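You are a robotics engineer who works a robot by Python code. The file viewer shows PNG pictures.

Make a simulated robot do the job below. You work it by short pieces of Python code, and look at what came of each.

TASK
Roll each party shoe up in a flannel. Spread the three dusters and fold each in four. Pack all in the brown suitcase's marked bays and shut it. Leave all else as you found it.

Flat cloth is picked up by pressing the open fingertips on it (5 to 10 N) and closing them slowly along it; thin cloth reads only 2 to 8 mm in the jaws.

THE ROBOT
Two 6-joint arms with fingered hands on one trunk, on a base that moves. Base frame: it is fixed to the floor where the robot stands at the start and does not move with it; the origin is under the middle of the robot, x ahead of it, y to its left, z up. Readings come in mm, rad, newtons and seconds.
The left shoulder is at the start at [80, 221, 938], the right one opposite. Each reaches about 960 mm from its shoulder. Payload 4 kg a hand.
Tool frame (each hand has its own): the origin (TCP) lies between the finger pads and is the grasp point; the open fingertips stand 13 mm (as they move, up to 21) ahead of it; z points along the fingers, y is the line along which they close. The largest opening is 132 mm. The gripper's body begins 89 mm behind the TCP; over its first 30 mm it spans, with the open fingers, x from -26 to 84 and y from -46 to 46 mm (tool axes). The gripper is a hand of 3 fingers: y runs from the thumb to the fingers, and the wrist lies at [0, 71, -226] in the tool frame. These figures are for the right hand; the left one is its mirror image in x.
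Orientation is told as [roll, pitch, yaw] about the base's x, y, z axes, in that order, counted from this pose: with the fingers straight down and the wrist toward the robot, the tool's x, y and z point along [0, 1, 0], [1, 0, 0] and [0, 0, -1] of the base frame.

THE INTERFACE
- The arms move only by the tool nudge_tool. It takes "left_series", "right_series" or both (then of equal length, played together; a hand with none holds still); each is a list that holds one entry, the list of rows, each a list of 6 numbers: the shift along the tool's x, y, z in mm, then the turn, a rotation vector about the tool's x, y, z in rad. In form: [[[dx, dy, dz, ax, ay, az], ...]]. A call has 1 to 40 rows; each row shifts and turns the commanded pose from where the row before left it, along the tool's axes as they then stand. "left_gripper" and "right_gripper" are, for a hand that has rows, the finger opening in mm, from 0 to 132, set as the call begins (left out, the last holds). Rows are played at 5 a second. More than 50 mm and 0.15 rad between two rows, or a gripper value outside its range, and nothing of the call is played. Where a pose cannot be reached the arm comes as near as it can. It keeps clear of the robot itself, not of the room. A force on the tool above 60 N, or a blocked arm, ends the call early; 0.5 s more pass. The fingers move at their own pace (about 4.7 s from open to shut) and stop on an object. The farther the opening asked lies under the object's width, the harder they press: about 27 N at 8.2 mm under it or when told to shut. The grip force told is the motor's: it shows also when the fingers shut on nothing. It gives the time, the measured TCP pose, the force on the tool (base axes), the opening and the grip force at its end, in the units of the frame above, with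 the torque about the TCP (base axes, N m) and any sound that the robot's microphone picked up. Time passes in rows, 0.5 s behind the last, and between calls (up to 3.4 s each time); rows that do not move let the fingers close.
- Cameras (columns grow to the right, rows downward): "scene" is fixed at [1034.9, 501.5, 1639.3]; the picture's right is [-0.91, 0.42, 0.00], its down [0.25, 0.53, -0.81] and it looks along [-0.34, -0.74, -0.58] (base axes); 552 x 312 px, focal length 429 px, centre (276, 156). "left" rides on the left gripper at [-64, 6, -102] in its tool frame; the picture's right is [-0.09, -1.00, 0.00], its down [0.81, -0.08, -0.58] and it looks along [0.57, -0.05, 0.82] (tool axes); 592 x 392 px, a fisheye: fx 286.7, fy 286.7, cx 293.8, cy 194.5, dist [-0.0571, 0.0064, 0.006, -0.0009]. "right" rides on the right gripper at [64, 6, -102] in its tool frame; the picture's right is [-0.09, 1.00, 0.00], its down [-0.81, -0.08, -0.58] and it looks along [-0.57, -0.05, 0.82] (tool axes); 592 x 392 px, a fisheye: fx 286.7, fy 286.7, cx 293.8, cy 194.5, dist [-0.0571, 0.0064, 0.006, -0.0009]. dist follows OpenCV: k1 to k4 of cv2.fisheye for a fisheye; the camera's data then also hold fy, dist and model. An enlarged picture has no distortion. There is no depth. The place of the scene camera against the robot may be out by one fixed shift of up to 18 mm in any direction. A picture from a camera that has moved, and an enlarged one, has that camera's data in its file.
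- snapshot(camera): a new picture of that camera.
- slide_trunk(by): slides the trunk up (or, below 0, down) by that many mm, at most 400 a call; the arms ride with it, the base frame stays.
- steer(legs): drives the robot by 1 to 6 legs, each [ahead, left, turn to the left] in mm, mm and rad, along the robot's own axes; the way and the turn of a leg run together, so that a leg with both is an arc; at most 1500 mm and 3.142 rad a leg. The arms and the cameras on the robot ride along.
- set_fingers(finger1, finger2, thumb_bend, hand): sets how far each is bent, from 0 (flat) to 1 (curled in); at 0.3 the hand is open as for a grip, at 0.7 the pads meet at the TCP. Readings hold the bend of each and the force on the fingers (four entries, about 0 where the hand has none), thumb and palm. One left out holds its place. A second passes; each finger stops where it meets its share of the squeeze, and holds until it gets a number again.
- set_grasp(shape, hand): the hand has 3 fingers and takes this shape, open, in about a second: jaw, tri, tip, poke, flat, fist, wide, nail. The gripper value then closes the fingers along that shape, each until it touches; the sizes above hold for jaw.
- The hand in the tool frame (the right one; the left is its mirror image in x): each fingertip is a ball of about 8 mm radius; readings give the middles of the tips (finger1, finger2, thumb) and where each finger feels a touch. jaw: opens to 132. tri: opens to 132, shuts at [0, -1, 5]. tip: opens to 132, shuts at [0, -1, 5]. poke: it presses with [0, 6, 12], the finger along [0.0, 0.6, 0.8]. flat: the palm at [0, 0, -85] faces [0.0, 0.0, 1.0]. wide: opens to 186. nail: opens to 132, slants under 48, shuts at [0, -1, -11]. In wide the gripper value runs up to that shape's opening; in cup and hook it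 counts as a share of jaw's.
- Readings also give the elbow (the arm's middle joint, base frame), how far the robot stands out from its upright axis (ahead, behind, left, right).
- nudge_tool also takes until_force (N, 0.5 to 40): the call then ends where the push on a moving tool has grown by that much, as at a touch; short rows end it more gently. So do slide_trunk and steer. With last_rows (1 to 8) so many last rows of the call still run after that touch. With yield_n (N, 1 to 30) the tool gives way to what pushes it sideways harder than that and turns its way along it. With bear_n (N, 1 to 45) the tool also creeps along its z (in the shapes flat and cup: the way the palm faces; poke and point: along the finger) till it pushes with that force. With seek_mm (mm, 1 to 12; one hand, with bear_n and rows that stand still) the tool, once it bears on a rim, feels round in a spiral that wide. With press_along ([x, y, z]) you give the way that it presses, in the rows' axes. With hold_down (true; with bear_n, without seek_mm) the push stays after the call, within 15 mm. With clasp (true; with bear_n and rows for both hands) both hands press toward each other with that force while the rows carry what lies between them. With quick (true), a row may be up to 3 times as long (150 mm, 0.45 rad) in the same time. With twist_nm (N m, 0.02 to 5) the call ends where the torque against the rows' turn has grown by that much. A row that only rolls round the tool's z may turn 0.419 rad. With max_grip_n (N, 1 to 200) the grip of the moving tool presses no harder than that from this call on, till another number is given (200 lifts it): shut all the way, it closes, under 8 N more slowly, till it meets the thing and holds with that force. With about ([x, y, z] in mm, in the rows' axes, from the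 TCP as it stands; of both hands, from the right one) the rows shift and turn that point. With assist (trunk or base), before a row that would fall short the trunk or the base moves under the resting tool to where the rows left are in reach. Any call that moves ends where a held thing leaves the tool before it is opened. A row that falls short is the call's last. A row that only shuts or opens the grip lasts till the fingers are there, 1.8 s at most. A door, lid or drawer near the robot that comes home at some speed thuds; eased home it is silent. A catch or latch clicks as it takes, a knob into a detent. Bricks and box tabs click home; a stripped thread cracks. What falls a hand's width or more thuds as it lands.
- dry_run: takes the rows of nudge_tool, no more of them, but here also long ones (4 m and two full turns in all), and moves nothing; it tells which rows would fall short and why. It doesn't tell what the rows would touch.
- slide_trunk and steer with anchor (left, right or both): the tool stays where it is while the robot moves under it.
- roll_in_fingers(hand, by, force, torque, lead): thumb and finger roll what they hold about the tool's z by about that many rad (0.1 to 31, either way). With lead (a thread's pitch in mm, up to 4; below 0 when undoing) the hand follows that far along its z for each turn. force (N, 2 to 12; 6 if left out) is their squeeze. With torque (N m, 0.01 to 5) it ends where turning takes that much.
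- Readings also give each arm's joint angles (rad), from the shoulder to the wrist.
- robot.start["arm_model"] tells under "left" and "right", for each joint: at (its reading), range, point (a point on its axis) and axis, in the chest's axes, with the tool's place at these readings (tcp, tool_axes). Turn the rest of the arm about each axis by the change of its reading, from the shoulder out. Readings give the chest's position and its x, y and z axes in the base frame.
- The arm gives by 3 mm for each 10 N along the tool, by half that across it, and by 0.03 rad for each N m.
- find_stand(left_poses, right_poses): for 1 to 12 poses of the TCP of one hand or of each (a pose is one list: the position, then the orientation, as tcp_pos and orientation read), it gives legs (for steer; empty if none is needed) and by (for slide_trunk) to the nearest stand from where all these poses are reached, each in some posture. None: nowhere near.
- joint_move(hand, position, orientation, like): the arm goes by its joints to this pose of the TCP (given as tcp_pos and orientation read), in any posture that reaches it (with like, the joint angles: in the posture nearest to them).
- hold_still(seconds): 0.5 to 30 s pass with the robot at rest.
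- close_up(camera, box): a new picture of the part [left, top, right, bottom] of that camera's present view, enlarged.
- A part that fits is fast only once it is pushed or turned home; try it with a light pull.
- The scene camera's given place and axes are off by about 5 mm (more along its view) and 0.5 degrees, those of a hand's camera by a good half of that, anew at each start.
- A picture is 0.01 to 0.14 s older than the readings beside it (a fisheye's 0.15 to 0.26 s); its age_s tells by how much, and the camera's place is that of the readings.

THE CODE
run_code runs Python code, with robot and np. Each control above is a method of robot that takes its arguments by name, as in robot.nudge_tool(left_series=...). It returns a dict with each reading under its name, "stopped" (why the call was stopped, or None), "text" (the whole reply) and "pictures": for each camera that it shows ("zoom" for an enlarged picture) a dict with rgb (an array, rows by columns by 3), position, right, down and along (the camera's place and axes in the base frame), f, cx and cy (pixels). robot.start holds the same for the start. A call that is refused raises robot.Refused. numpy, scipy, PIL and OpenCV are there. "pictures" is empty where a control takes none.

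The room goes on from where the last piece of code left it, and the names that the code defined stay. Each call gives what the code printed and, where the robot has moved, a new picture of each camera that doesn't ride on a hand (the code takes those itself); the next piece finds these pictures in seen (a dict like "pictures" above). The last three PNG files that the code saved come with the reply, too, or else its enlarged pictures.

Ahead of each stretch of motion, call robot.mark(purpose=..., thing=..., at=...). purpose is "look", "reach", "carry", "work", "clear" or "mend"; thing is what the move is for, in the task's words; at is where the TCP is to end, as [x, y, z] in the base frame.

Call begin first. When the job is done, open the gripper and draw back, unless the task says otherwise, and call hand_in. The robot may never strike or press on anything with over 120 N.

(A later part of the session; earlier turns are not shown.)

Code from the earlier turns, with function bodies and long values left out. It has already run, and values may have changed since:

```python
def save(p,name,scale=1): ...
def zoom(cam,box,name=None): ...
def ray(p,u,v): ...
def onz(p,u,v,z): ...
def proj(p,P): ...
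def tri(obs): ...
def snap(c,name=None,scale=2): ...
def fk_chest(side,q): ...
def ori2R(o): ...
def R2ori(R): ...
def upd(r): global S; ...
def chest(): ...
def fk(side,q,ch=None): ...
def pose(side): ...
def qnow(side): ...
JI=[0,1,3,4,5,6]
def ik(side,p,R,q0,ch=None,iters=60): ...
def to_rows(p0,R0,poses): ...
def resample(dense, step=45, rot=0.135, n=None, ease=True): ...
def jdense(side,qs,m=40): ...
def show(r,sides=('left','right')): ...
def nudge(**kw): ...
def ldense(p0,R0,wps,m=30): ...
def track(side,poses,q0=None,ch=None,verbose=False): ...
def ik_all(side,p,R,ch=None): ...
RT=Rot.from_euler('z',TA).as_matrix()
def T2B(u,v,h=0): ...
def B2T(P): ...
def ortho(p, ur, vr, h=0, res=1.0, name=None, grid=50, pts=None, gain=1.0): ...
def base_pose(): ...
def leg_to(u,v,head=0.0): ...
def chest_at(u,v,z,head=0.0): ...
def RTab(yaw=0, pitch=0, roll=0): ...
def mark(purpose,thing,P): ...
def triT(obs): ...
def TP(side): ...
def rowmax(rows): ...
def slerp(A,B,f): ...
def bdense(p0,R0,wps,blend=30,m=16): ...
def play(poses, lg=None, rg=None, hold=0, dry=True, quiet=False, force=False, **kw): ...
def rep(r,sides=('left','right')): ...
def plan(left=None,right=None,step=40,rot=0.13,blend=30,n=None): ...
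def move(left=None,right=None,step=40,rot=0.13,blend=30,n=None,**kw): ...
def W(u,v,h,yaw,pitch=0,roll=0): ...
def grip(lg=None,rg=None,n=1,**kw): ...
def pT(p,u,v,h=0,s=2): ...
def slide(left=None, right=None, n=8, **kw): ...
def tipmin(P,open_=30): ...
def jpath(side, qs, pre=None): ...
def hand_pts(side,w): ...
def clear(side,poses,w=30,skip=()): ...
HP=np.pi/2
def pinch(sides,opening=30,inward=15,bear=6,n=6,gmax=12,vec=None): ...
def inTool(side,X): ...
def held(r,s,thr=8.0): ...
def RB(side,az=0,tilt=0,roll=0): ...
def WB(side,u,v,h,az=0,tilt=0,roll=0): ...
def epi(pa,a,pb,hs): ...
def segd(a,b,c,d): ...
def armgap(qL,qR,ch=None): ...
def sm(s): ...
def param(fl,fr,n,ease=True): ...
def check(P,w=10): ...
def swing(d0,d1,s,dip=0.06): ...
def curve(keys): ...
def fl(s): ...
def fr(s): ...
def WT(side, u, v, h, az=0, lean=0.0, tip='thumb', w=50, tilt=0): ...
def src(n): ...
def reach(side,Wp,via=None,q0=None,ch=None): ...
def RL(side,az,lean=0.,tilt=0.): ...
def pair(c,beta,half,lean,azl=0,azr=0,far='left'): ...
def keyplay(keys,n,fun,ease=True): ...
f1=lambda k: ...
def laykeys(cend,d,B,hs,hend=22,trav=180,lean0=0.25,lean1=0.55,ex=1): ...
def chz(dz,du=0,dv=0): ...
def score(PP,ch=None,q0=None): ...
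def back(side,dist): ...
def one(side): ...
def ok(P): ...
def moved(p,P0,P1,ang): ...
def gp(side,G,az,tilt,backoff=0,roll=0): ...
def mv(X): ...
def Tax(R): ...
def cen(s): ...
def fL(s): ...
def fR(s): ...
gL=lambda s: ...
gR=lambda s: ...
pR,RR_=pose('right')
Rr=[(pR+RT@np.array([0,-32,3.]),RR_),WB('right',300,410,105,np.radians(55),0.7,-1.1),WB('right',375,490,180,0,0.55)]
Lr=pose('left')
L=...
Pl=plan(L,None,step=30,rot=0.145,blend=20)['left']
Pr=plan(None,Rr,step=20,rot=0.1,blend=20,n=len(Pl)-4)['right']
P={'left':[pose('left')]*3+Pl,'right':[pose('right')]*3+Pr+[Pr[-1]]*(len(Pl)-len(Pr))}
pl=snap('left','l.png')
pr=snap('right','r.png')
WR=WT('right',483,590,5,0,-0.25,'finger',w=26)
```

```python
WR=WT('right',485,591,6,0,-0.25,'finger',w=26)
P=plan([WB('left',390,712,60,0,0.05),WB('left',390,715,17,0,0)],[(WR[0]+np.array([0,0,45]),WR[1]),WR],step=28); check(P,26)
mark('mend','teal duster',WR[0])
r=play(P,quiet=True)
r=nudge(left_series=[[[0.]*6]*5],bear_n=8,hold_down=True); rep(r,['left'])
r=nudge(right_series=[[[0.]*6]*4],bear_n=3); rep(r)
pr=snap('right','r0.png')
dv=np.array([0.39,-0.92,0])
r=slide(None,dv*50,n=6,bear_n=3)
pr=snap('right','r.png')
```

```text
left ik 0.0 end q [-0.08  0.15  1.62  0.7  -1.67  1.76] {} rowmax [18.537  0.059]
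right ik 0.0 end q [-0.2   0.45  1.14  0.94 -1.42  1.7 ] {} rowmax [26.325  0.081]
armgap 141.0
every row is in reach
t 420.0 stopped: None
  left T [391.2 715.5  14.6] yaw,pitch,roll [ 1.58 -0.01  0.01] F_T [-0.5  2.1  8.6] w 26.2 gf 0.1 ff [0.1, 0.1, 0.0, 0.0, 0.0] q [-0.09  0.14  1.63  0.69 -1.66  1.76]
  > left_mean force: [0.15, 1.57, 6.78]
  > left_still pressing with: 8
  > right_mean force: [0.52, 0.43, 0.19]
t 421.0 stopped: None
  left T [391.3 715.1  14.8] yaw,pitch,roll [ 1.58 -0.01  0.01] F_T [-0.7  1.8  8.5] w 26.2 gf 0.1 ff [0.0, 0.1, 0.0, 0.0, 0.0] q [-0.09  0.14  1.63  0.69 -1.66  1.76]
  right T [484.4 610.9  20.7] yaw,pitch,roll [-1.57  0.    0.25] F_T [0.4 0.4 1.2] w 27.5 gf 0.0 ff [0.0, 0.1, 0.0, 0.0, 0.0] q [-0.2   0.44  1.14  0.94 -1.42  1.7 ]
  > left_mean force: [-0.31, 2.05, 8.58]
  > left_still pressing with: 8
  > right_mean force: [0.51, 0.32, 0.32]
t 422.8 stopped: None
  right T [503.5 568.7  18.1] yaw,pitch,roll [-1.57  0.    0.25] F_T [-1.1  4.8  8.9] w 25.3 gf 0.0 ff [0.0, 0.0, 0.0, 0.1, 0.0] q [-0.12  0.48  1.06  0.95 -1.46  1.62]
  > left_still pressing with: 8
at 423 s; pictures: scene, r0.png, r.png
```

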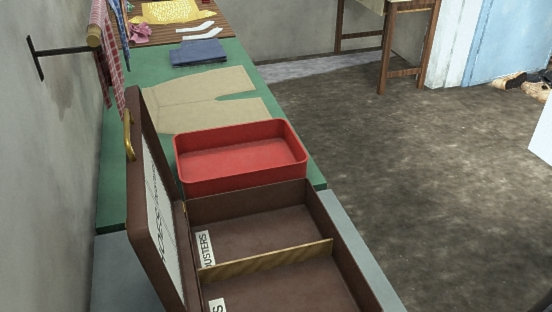

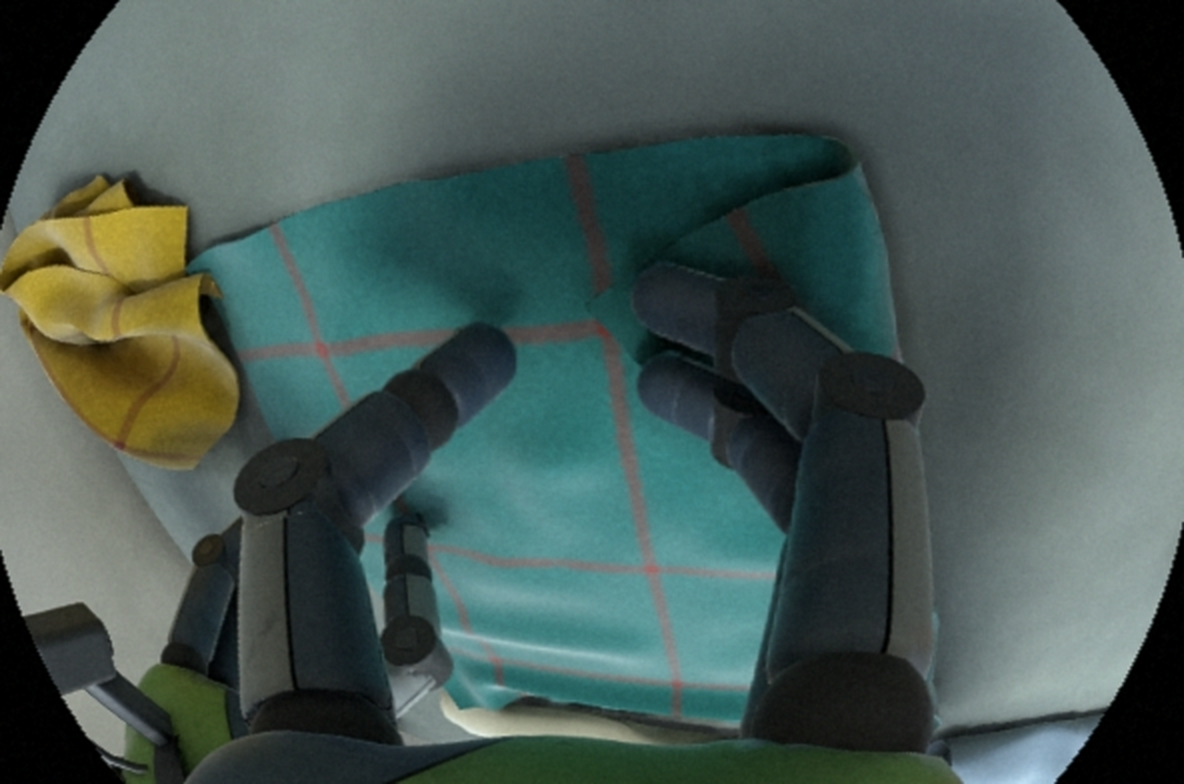

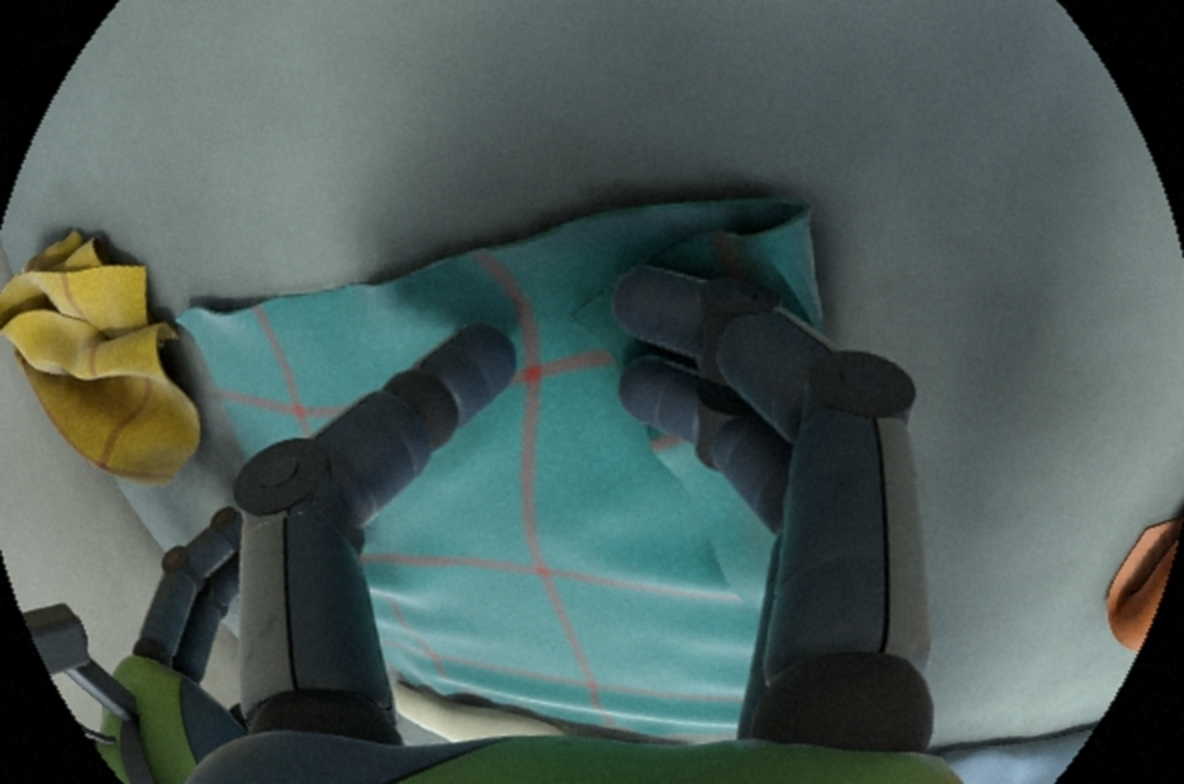

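```python
mark('mend','teal duster',T2B(528,510,18))
r=slide(None,dv*64,n=8,bear_n=3)
pr=snap('right','r.png')
```

```text
t 425.0 stopped: None
  right T [528.8 509.6  20.3] yaw,pitch,roll [-1.57  0.    0.25] F_T [-1.9  5.6 10.3] w 27.7 gf 0.1 ff [0.1, 0.1, 0.0, 0.0, 0.0] q [-0.01  0.56  0.94  0.95 -1.52  1.52]
  > left_still pressing with: 8
at 425 s; pictures: scene, r.png
```

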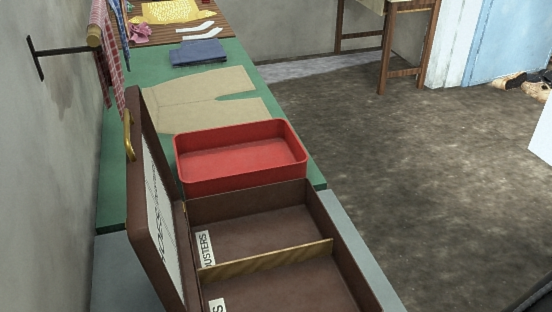

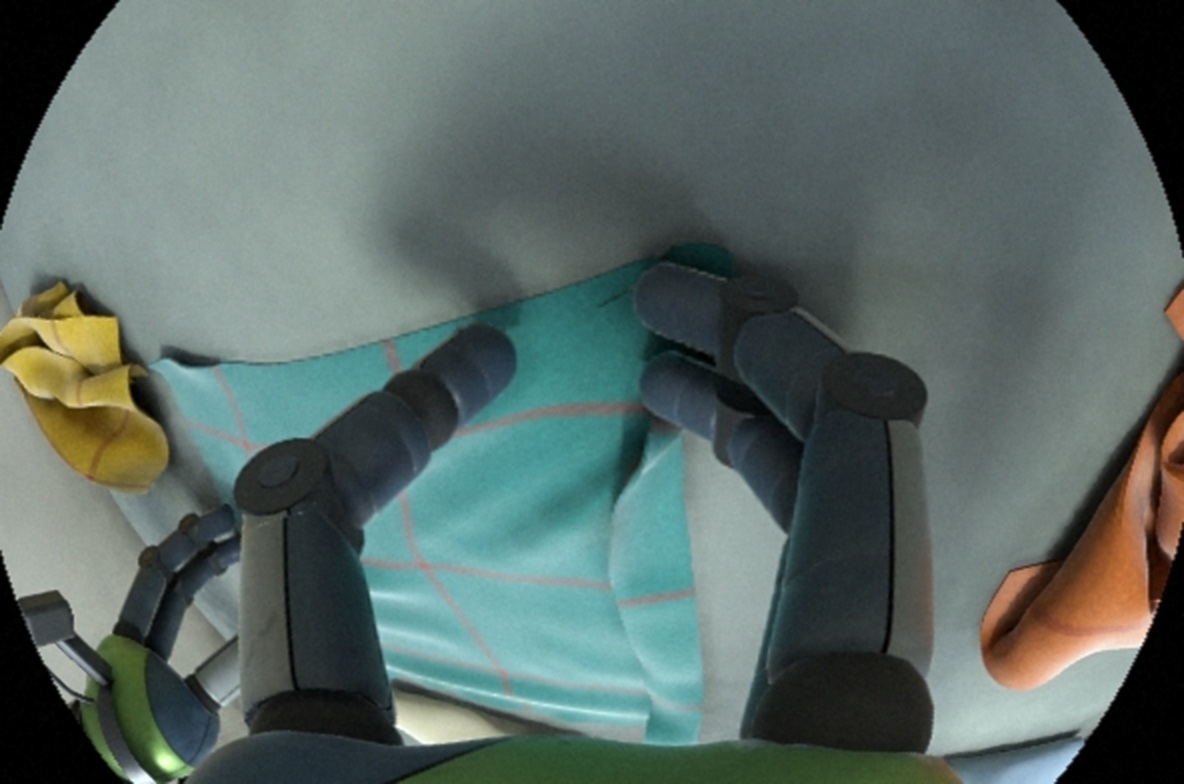

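```python
pR,RR_=pose('right')
L=[WB('left',395,712,50,0,0.05),WB('left',450,660,120,0,0.3)]
Rr=[(pR+RT@np.array([6,-22,3.]),RR_),(pR+RT@np.array([0,-30,50.]),RR_),WB('right',350,500,130,0,0.35)]
P=plan(L,Rr,step=28,blend=15); P['left']=[pose('left')]*2+plan(L,None,n=len(P['right'])-2)['left']; check(P,36)
mark('mend','teal duster',P['right'][-1][0])
r=play(P,lg=36,rg=36)
pl=snap('left','l.png'); pr=snap('right','r.png')
ortho(pl,(200,620),(380,800),res=0.6,name='o1.png')
```

```text
left ik 0.1 end q [-0.21  0.2   1.82  0.62 -1.57  1.82] {} rowmax [17.048  0.041]
right ik 0.1 end q [-0.15 -0.09  2.18  0.64 -1.62  1.79] {} rowmax [25.391  0.058]
armgap 185.0
every row is in reach
t 428.0 stopped: None
  left T [450.1 660.5 115.6] yaw,pitch,roll [ 1.58 -0.29  0.  ] F_T [ 1.1  0.1 -1.3] w 34.7 gf 0.0 ff [0.0, 0.0, 0.0, 0.0, 0.0] q [-0.21  0.2   1.82  0.62 -1.57  1.82]
  right T [349.9 498.1 125.2] yaw,pitch,roll [-1.57 -0.35 -0.  ] F_T [ 0.3  0.3 -0.3] w 36.4 gf 0.1 ff [0.0, 0.0, 0.0, 0.1, 0.0] q [-0.15 -0.1   2.19  0.64 -1.61  1.78]
at 428 s; pictures: scene, l.png, r.png, o1.png
```

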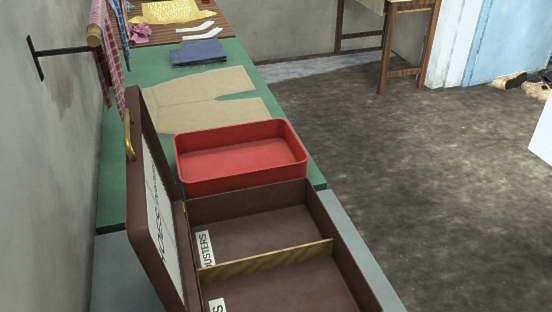

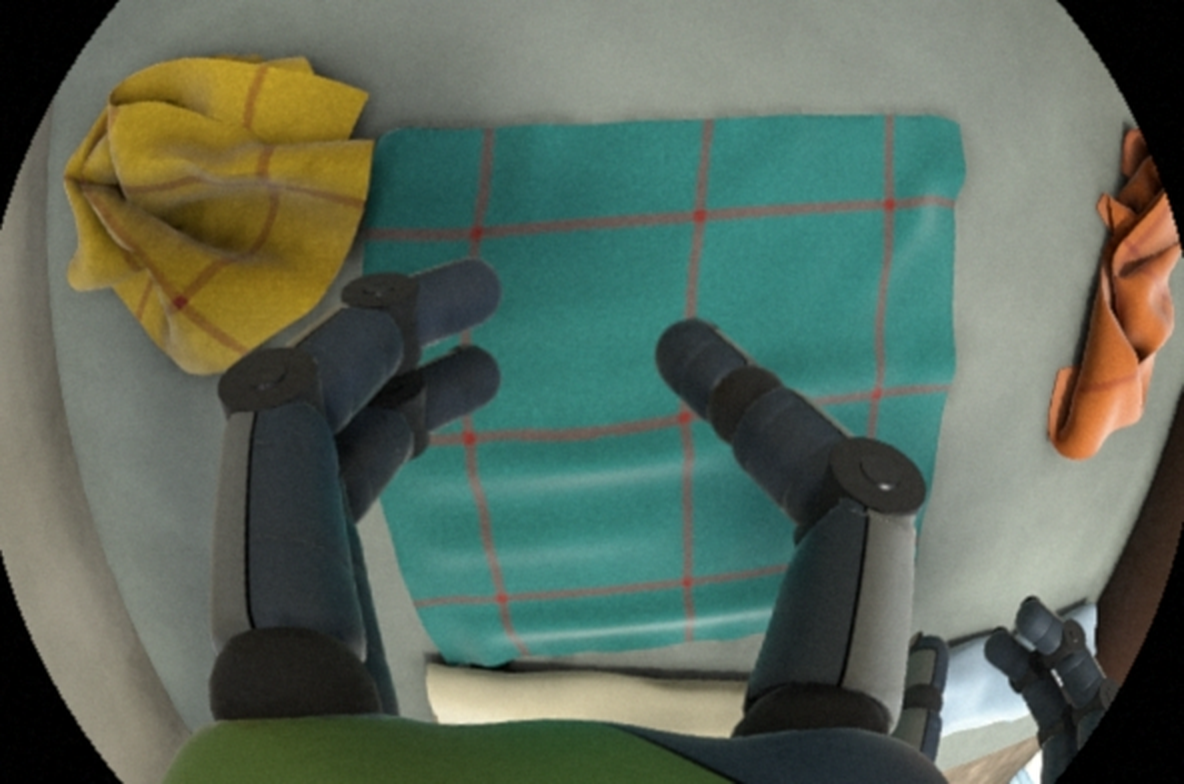

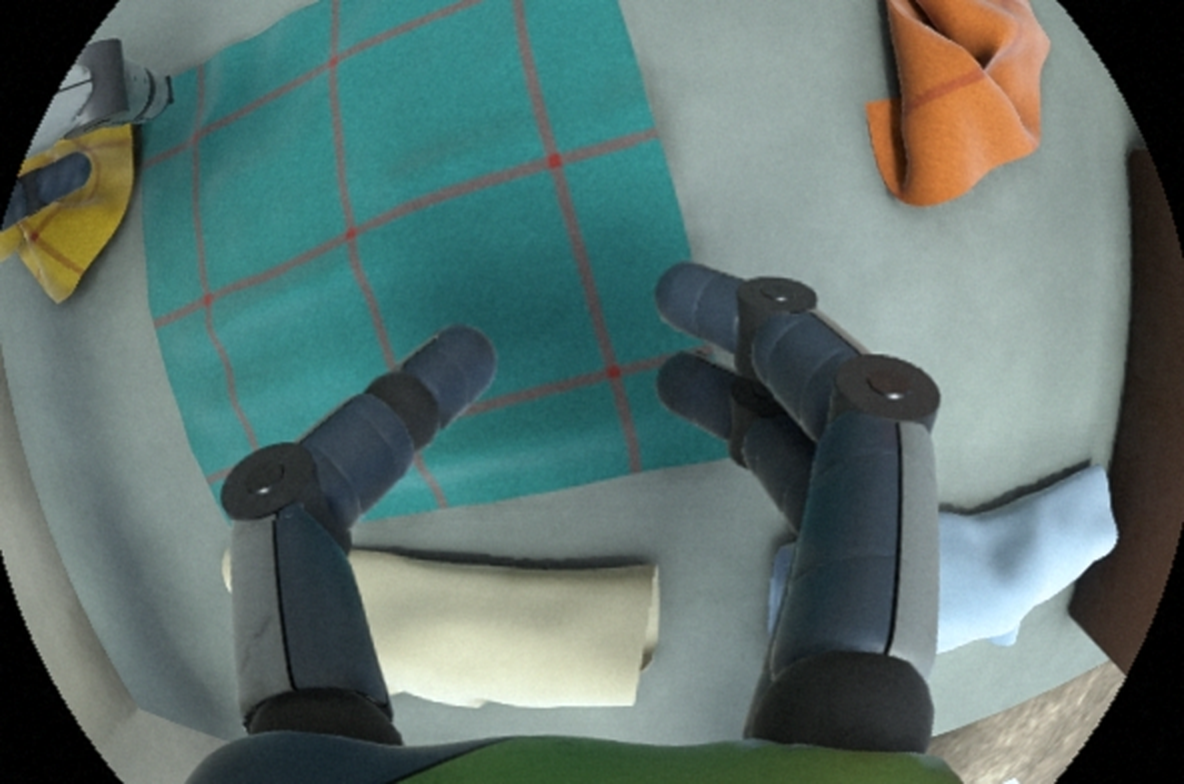

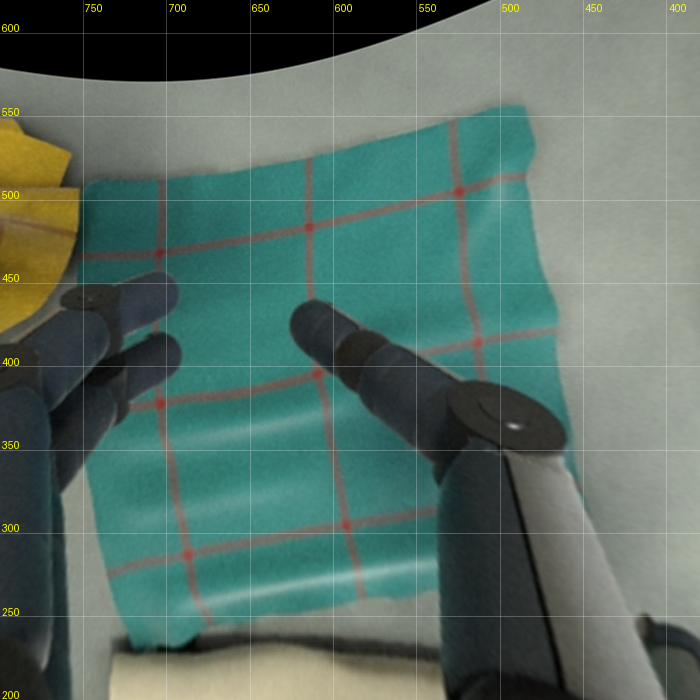

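```python
print([pT(pr,*xy,h=2).round(1) for xy in ((443,505),(351,234),(334,62))],[pT(pl,*xy,h=2).round(1) for xy in ((690,640),(687,582),(685,416),(699,216),(709,121))])
L=[WB('left',476,620,55,0.06,0.08),WB('left',479,614,17,0.06)]
Rr=[WB('right',310,580,60,0.16,0.08),WB('right',306,591.5,17,0.18)]
P=plan(L,Rr,step=28); check(P,36)
mark('reach','teal duster',P['left'][-1][0])
r=play(P,lg=36,rg=36)
pl=snap('left','l.png'); pr=snap('right','r.png')
```

```text
[array([257.4, 580.3,   2. ]), array([390.9, 605.6,   2. ]), array([478.3, 610.3,   2. ])] [array([264.2, 583.2,   2. ]), array([306.8, 593.3,   2. ]), array([397.6, 610.1,   2. ]), array([483.8, 615.6,   2. ]), array([524.4, 615.3,   2. ])]
left ik 0.0 end q [-0.26  0.43  1.21  0.67 -1.43  1.86] {} rowmax [19.16   0.054]
right ik 0.0 end q [-0.37  0.02  1.77  0.68 -1.62  1.86] {} rowmax [25.803  0.072]
armgap 166.0
every row is in reach
t 429.8 stopped: None
  left T [479.1 614.3  16. ] yaw,pitch,roll [1.63 0.   0.  ] F_T [ 0.4  0.5 -0.7] w 34.7 gf 0.1 ff [0.0, 0.0, 0.0, 0.0, 0.1] q [-0.26  0.43  1.23  0.66 -1.43  1.87]
  right T [306.1 591.5  17.4] yaw,pitch,roll [-1.39  0.   -0.  ] F_T [0.3 0.3 0.2] w 36.4 gf 0.0 ff [0.0, 0.1, 0.0, 0.1, 0.0] q [-0.38  0.02  1.78  0.68 -1.62  1.86]
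at 430 s; pictures: scene, l.png, r.png
```

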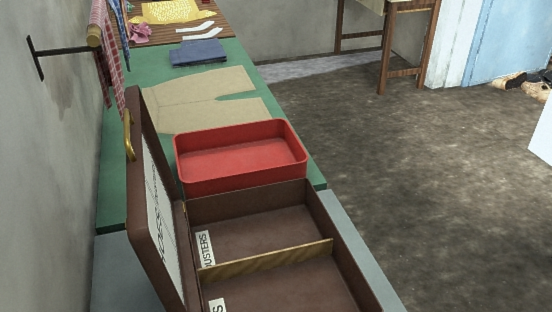

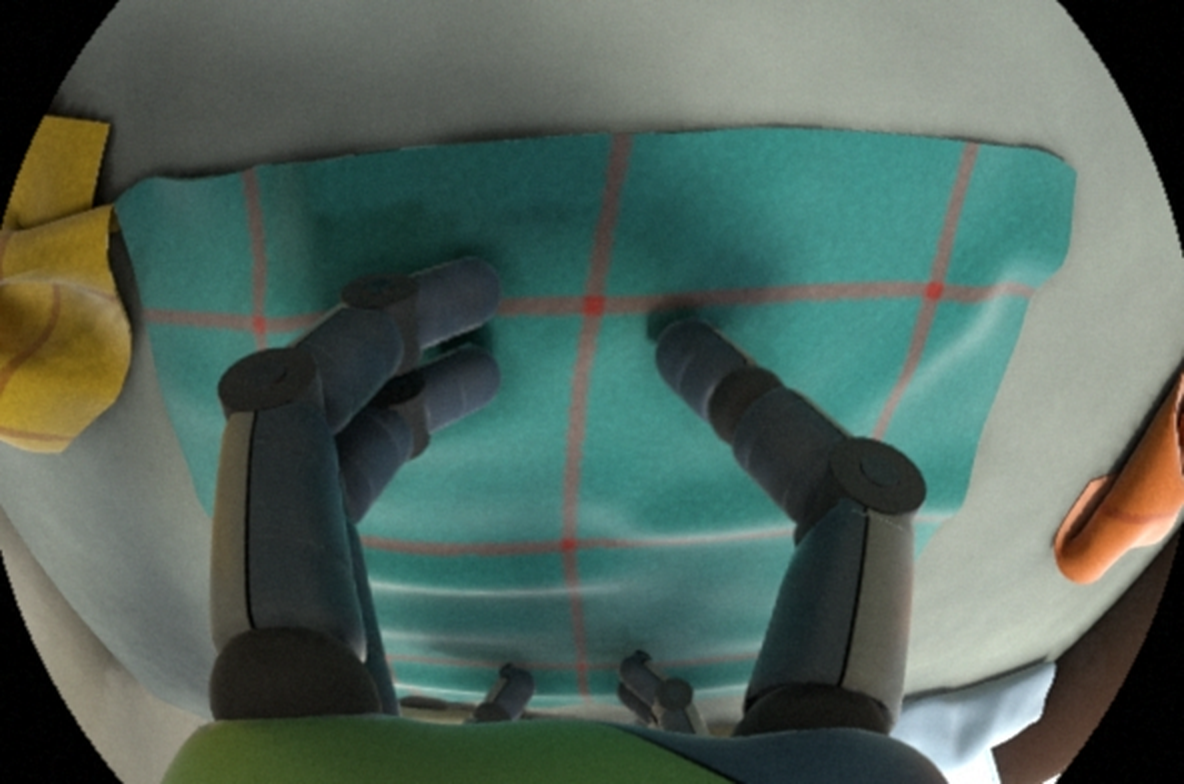

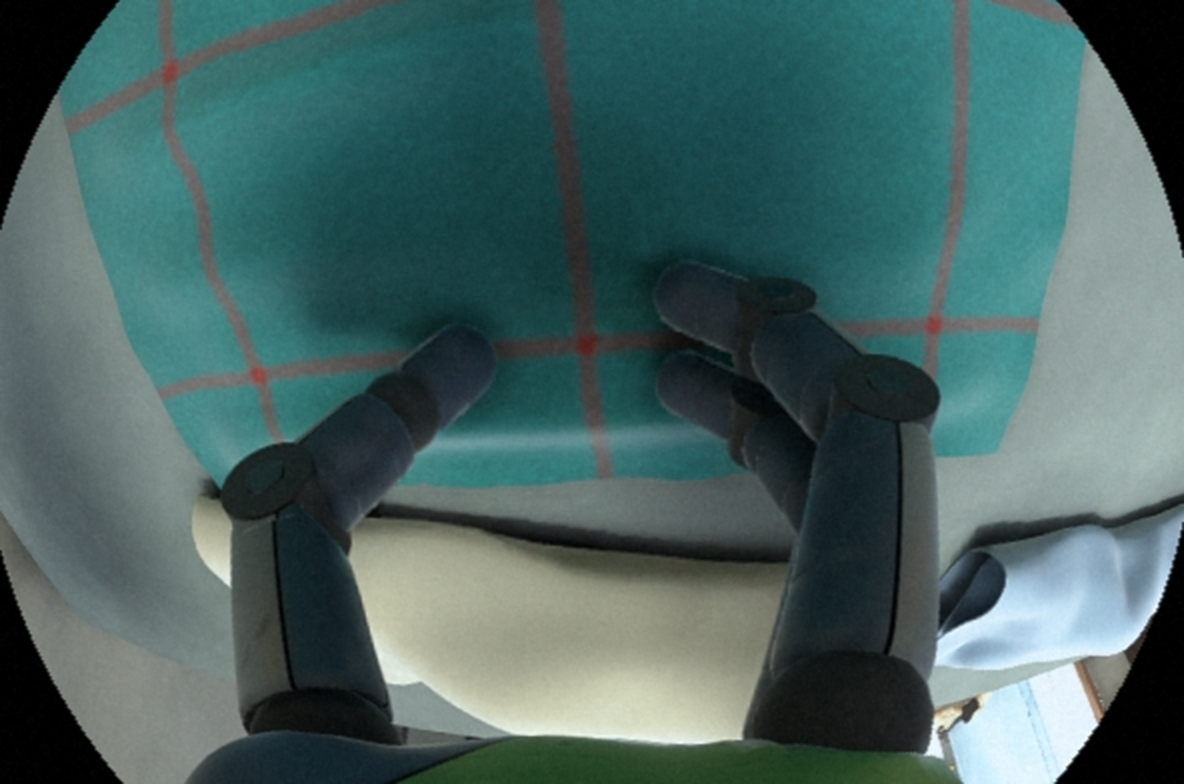

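```python
def pair2(c,al,half,lean,sl=0.15,sr=-0.15,leanL=None):
    # second-fold pair: right hand ahead along al, left behind; hands splayed by sl, sr
    e=np.array([np.cos(al),np.sin(al),0.]); c=np.array(c,float)
    return {'left':(T2B(*(c-half*e)),RL('left',al,lean if leanL is None else leanL,sl)),'right':(T2B(*(c+half*e)),RL('right',al,lean,sr))}
def handgap(WL,WR,w=40):
    A=hand_pts('left',w); B_=hand_pts('right',w); a=WL[0]+A[:,:3]@WL[1].T; b=WR[0]+B_[:,:3]@WR[1].T
    D=np.linalg.norm(a[:,None]-b[None],axis=2)-A[:,3][:,None]-B_[:,3][None]; return D.min().round(1)
for hf,sp in ((45,0.15),(45,0.2),(48,0.15),(42,0.2),(45,0.1)):
    W2=pair2((400,583,16),np.radians(-45),hf,0,sp,-sp); print(hf,sp,handgap(W2['left'],W2['right']))
f2=lambda k: pair2(k[:3],k[3],45,k[4],0.18,-0.18,k[5])
for dz in (90,115,140):
    ch=chz(dz); q={}
    W2=f2([400,583,16,np.radians(-45),0,0])
    q0={'left':np.array([-0.4,0.4,0,1.2,0.68,-1.7,1.3]),'right':np.array([-0.3,0.2,0,1.3,0.35,-0.9,2.55])}
    for s in W2: q[s],e=ik(s,*W2[s],q0[s],ch,200); print(dz,s,round(e,1),q[s][JI].round(2))
    keys=[[400,583,16,np.radians(-45),0,0],[398,583,90,np.radians(-40),0,0],[365,580,158,np.radians(-22),-0.1,-0.1],[325,552,152,-0.03,-0.3,-0.2],[321,507,115,0,-0.4,-0.25],[321,447,65,0,-0.5,-0.3],[321,404,34,0,-0.5,-0.3],[321,380,26,0,-0.5,-0.3]]
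    PP=keyplay(keys,30,f2); print('   ',score(PP,ch,q))
```

```text
45 0.15 12.2
45 0.2 22.5
48 0.15 17.3
42 0.2 17.1
45 0.1 3.1
90 left 0.0 [-0.29  0.21  1.26  0.69 -1.68  1.01]
90 right 0.0 [-0.2   0.24  1.21  0.59 -1.    2.41]
    {'left': (0.1, 'q5', 1.8, 'q6', 2.45, 'elb', 1.02), 'right': (0.1, 'q5', 1.89, 'q6', 2.47, 'elb', 0.89)}
115 left 0.0 [-0.29  0.23  1.16  0.68 -1.62  0.96]
115 right 0.0 [-0.2   0.26  1.11  0.63 -0.93  2.36]
    {'left': (0.1, 'q5', 1.75, 'q6', 2.44, 'elb', 0.9), 'right': (0.1, 'q5', 1.83, 'q6', 2.42, 'elb', 0.72)}
140 left 0.0 [-0.29  0.26  1.04  0.68 -1.55  0.9 ]
140 right 0.0 [-0.2   0.29  0.99  0.67 -0.85  2.29]
    {'left': (0.1, 'q5', 1.69, 'q6', 2.42, 'elb', 0.75), 'right': (0.1, 'q5', 1.78, 'q6', 2.37, 'elb', 0.44)}
at 430 s; pictures: none, as the robot has not moved
```

```python
mark('work','teal duster',T2B(479,614,15))
r=pinch(['left','right'],opening=36,inward=0,bear=7,gmax=12)
print(held(r,'left'),held(r,'right'))
pl=snap('left','l0.png')
if held(r,'left') and held(r,'right'):
    mark('work','teal duster',T2B(479,614,130))
    r=upd(robot.slide_trunk(by=120)); rep(r)
    pl=snap('left','l.png'); pr=snap('right','r.png')
```

```text
t 435.5 stopped: None
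  left T [479.5 613.2  15. ] yaw,pitch,roll [ 1.63 -0.01 -0.  ] F_T [ 0.9 -0.3  5.8] w 0.0 gf 11.8 ff [0.0, 0.0, 0.1, 0.1, 0.0] q [-0.26  0.43  1.22  0.67 -1.42  1.86]
  right T [305.8 592.5  15.1] yaw,pitch,roll [-1.39 -0.    0.  ] F_T [ 0.1 -0.3  8.9] w 0.0 gf 11.7 ff [0.0, 0.0, 0.0, 0.0, 0.0] q [-0.38  0.02  1.77  0.68 -1.61  1.86]
  > left_mean force: [0.55, 0.18, 6.85]
  > right_mean force: [0.3, 0.82, 6.81]
  left [[-12.1, 3.7, 4.3], [12.4, 6.6, 5.4], [-0.1, -8.8, 4.4]]
  right [[11.3, 5.3, 5.9], [-11.8, 4.2, 5.2], [-0.1, -7.4, 4.5]]
True True
t 437.5 stopped: None
  left T [478.5 614.1 130. ] yaw,pitch,roll [ 1.63 -0.    0.  ] F_T [ 1.4  0.5 -1.8] w 0.0 gf 12.2 ff [0.1, 0.1, 0.0, 0.0, 0.1] q [-0.26  0.42  1.21  0.66 -1.42  1.85]
  right T [305.3 591.6 130.8] yaw,pitch,roll [-1.39  0.    0.  ] F_T [ 0.4 -0.1 -0.5] w 0.0 gf 12.1 ff [0.0, 0.1, 0.0, 0.0, 0.0] q [-0.38  0.02  1.76  0.68 -1.6   1.85]
at 438 s; pictures: scene, l0.png, l.png, r.png
```

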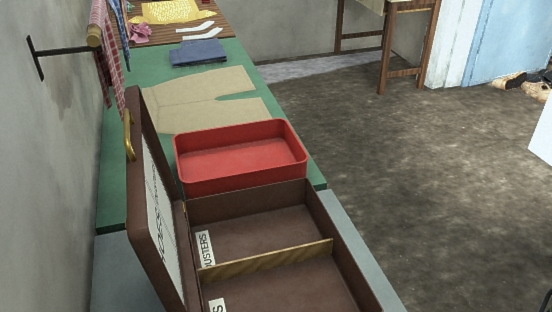

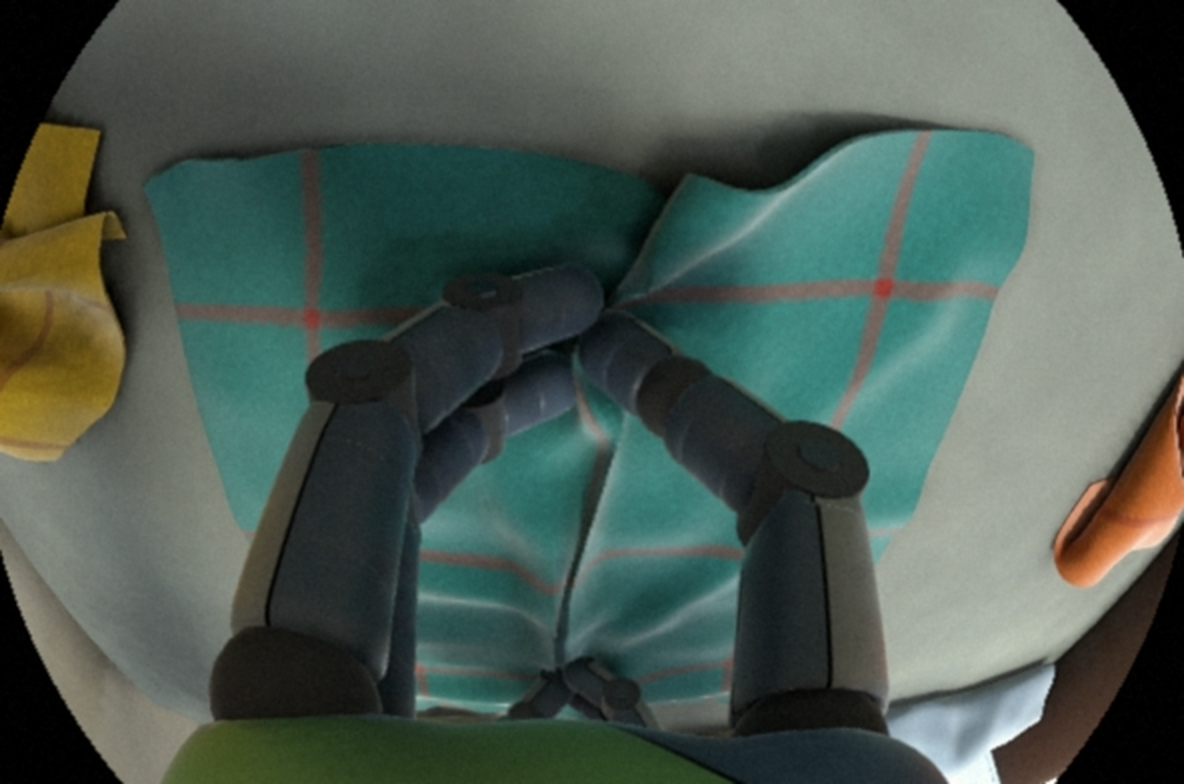

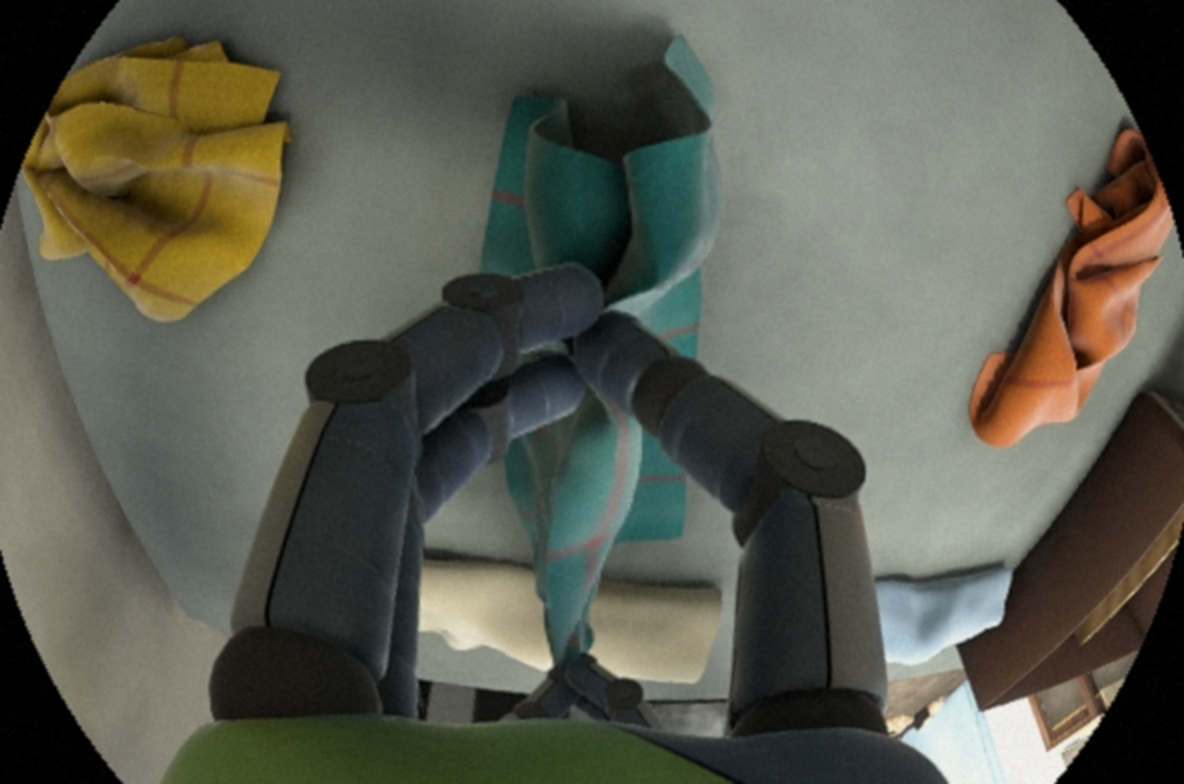

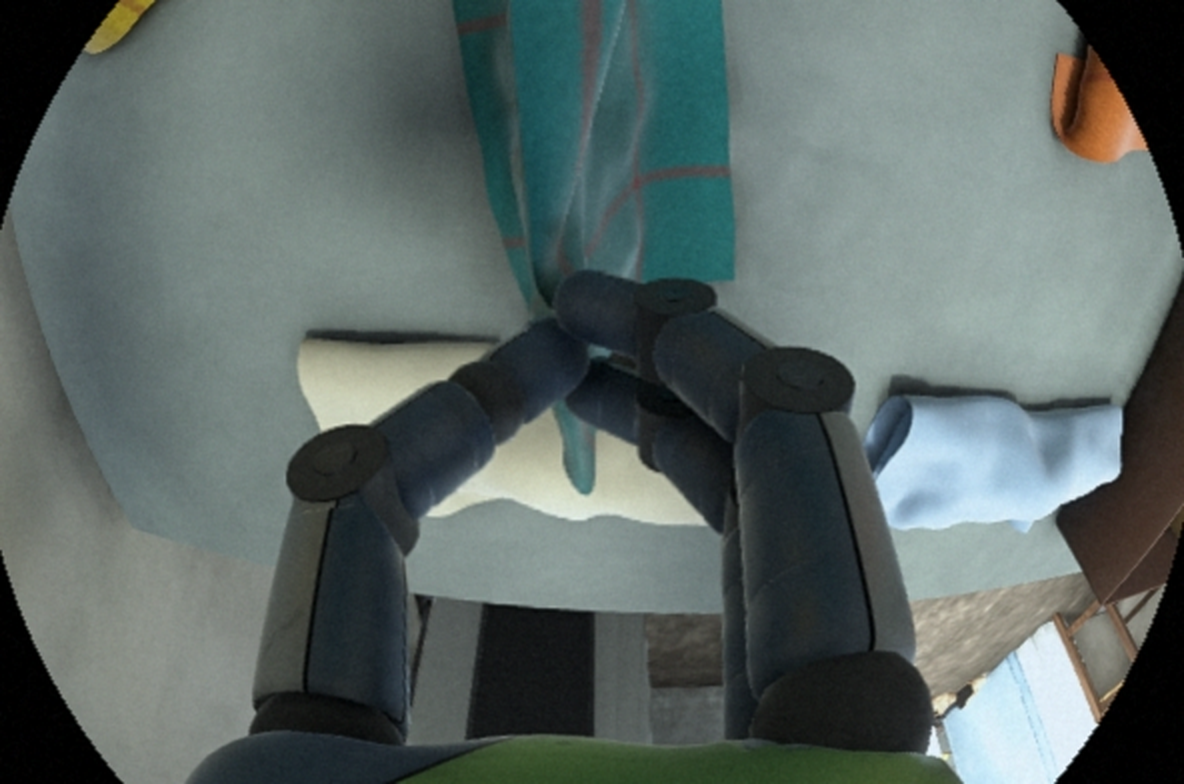

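```python
a,b=TP('left'),TP('right'); c0=(a+b)/2; half=np.linalg.norm((a-b)[:2])/2; b0=np.arctan2(*(a-b)[[1,0]]); print(half,b0)
B=np.radians(45); d=np.array([np.cos(B+HP),np.sin(B+HP)]); ln=0.55; ex=92-half
cend=np.array([356,628]); cs=cend-d*190
up=[[c0[0],c0[1],c0[2],b0,0,0],[c0[0]+10,c0[1]-10,158,b0+0.05,0.12,ex],[c0[0]+50,c0[1]-55,172,0.45,0.38,ex],[cs[0],cs[1],168,B,ln,ex]]
P1=keyplay(up,12,f1); P2=keyplay(laykeys(cend,d,B,168,25,190,ln,0.55,ex),16,f1)
check({s:P1[s]+P2[s] for s in P1},2)
mark('work','teal duster',P2['left'][-1][0])
r=play(P1)
pl=snap('left','l.png'); pr=snap('right','r.png')
```

```text
87.32767316263498 0.1291841594777755
left ik 0.0 end q [-0.01 -0.03  1.28  1.44 -0.74  1.45] {} rowmax [18.59   0.112]
right ik 0.1 end q [-0.65 -0.02  1.49  0.15 -1.5   1.43] {} rowmax [26.498  0.112]
armgap 178.0
every row is in reach
t 441.9 stopped: None
  left T [555.7 558.6 169.4] yaw,pitch,roll [ 2.27 -0.38 -0.41] F_T [ 0.7 -0.9 -2.7] w 0.0 gf 12.1 ff [0.0, 0.0, 0.0, 0.0, 0.0] q [-0.28  0.3   1.31  0.93 -0.61  2.13]
  right T [425.6 428.5 169.1] yaw,pitch,roll [-0.87 -0.38 -0.41] F_T [ 0.1  0.4 -0.3] w 0.0 gf 12.0 ff [0.0, 0.0, 0.0, 0.0, 0.0] q [-0.21  0.16  1.71  0.13 -1.94  1.04]
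at 442 s; pictures: scene, l.png, r.png
```

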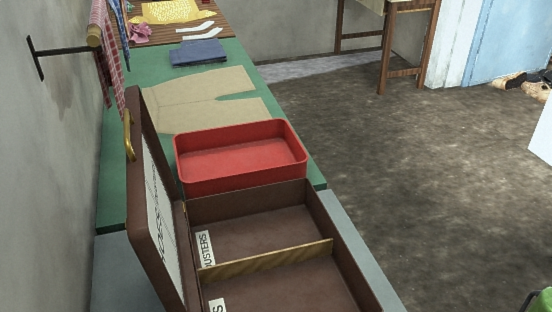

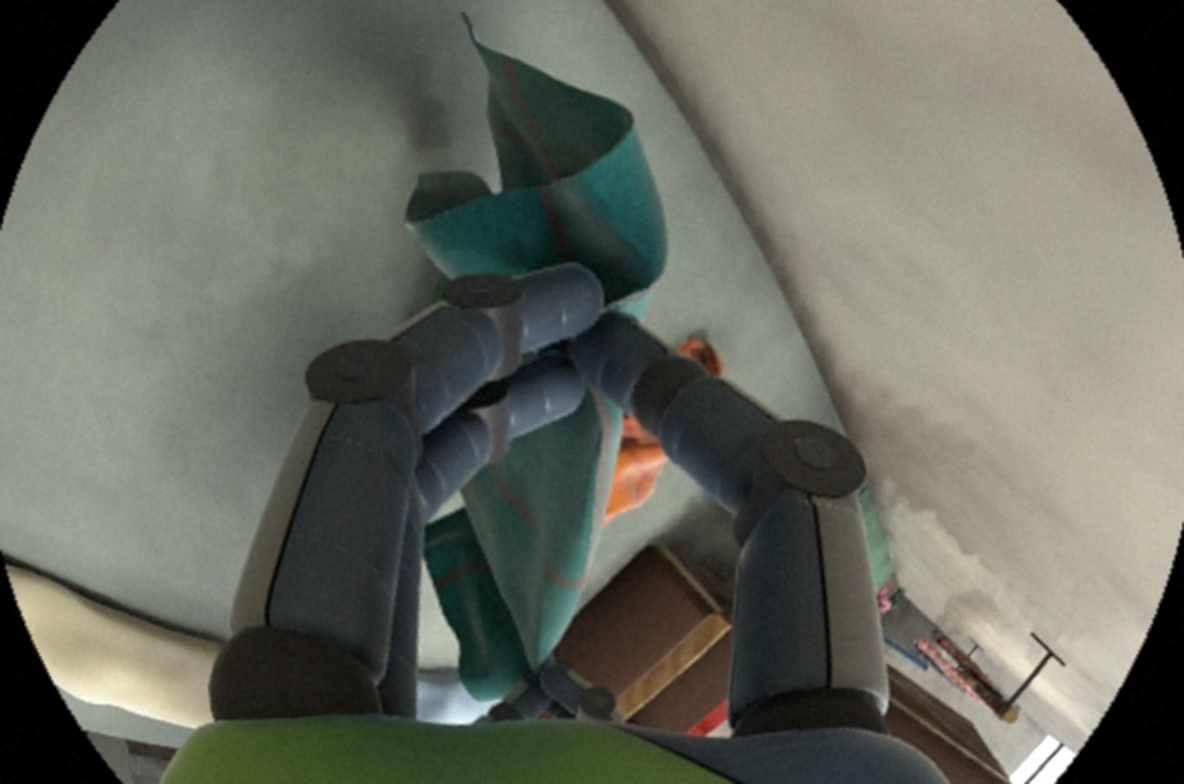

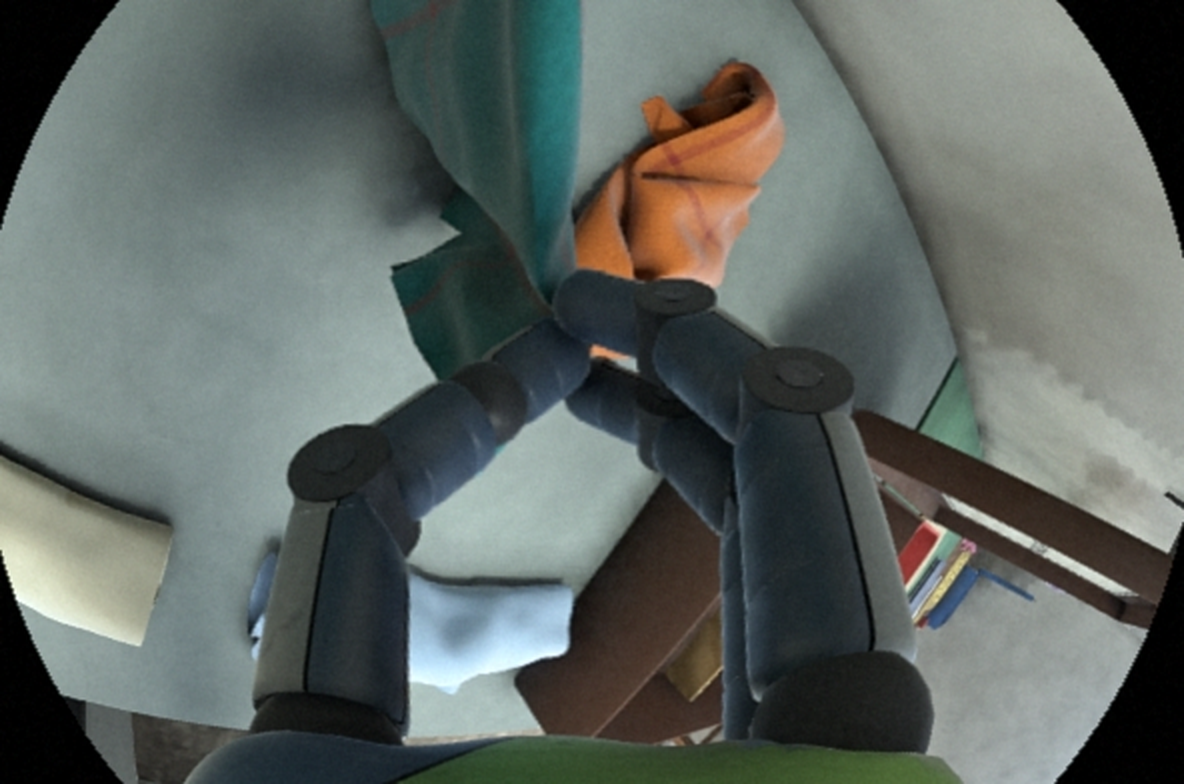

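```python
def f1t(k,tl_=0.,tr_=0.):
    c=np.array(k[:3]); be=k[3]; e=np.array([np.cos(be),np.sin(be),0.]); hf=half+k[5]
    return {'left':(T2B(*(c+hf*e)),RL('left',be,k[4],tl_)),'right':(T2B(*(c-hf*e)),RL('right',be,k[4],tr_))}
Wt=f1t([cs[0],cs[1],168,B,0.4,ex],0.35,0); Wr=f1t([cs[0],cs[1],168,B,ln,ex],0.35,0)
P=plan([Wt['left']],[Wr['right']],rot=0.1); check(P,2)
r=play(P)
pl=snap('left','l.png')
```

```text
left ik 0.1 end q [-0.45  0.29  1.35  0.08 -0.49  2.7 ] {} rowmax [0.36  0.095]
right ik 0.0 end q [-0.21  0.16  1.7   0.13 -1.94  1.04] {} rowmax [0.287 0.001]
armgap 147.0
every row is in reach
t 443.9 stopped: None
  left T [555.6 558.7 167.7] yaw,pitch,roll [ 2.43 -0.53 -0.02] F_T [ 0.5 -1.2 -2.1] w 0.0 gf 11.8 ff [0.0, 0.0, 0.0, 0.0, 0.0] q [-0.45  0.28  1.36  0.07 -0.49  2.71]
  right T [425.9 428.8 168.4] yaw,pitch,roll [-0.86 -0.38 -0.4 ] F_T [ 0.3  0.1 -0.3] w 0.0 gf 11.0 ff [0.1, 0.0, 0.0, 0.0, 0.1] q [-0.21  0.16  1.71  0.14 -1.94  1.03]
at 444 s; pictures: scene, l.png
```

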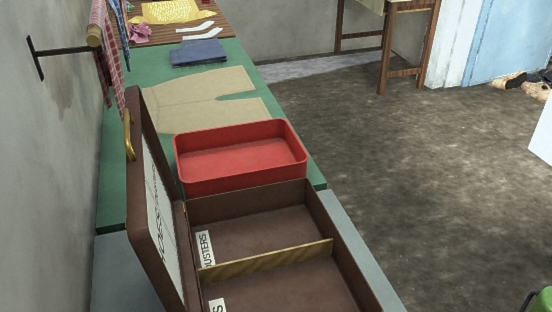

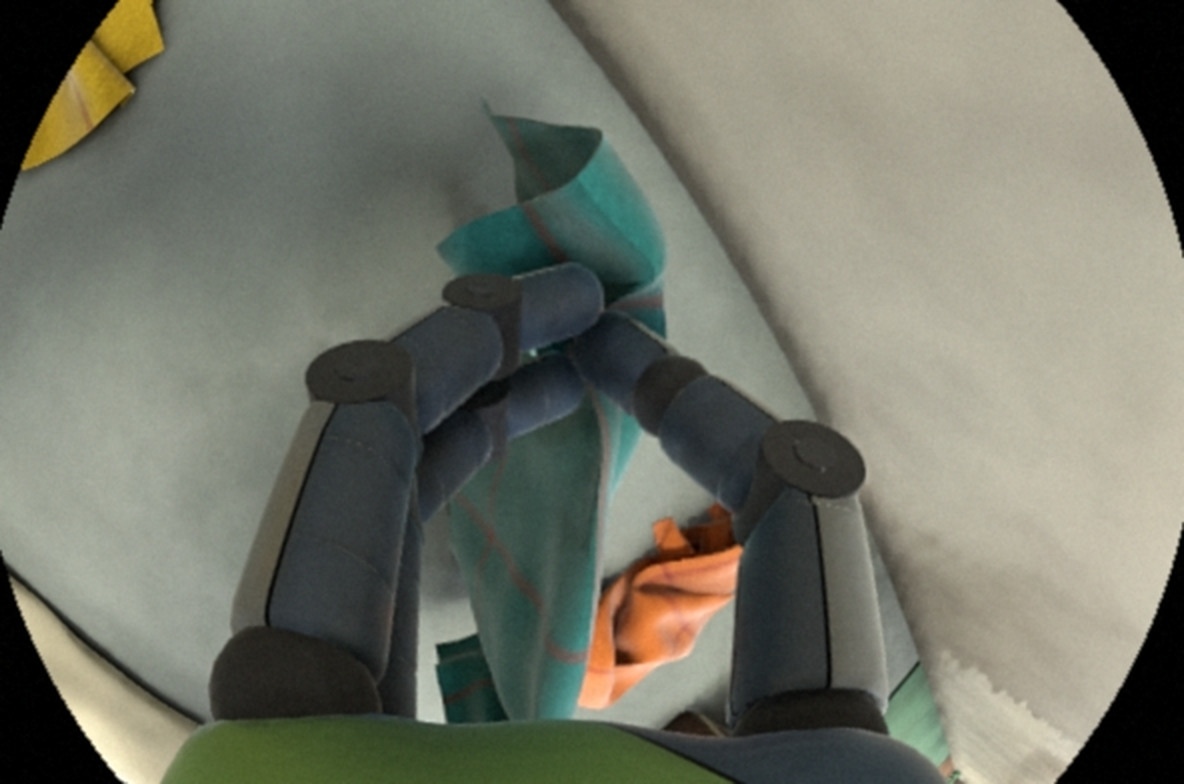

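```python
lk=laykeys(cend,d,B,168,25,190,ln,0.55,ex)
cv=curve(lk); ss=np.linspace(0,1,19)[1:]; ss=0.5*ss+0.5*sm(ss)
L_=[]
for s in ss:
    k=cv(s); w=f1t(k,0.35*(1-s),0); k2=k.copy(); k2[4]=0.4+0.15*s; w['left']=f1t(k2,0.35*(1-s),0)['left']; L_.append(w)
P2={s:[x[s] for x in L_] for s in ('left','right')}
mark('work','teal duster',P2['left'][-1][0])
r=play(P2)
pl=snap('left','l.png'); pr=snap('right','r.png')
```

```text
t 448.0 stopped: None
  left T [420.7 694.2  25.4] yaw,pitch,roll [ 2.27 -0.38 -0.41] F_T [ 1.1 -1.3 -2. ] w 0.0 gf 12.0 ff [0.0, 0.0, 0.1, 0.0, 0.0] q [-0.   -0.04  1.3   1.43 -0.74  1.45]
  right T [290.6 562.8  24.8] yaw,pitch,roll [-0.87 -0.38 -0.42] F_T [ 0.3 -0.4 -0.3] w 0.0 gf 11.7 ff [0.0, 0.0, 0.0, 0.0, 0.0] q [-0.66 -0.02  1.5   0.14 -1.5   1.44]
at 448 s; pictures: scene, l.png, r.png
```

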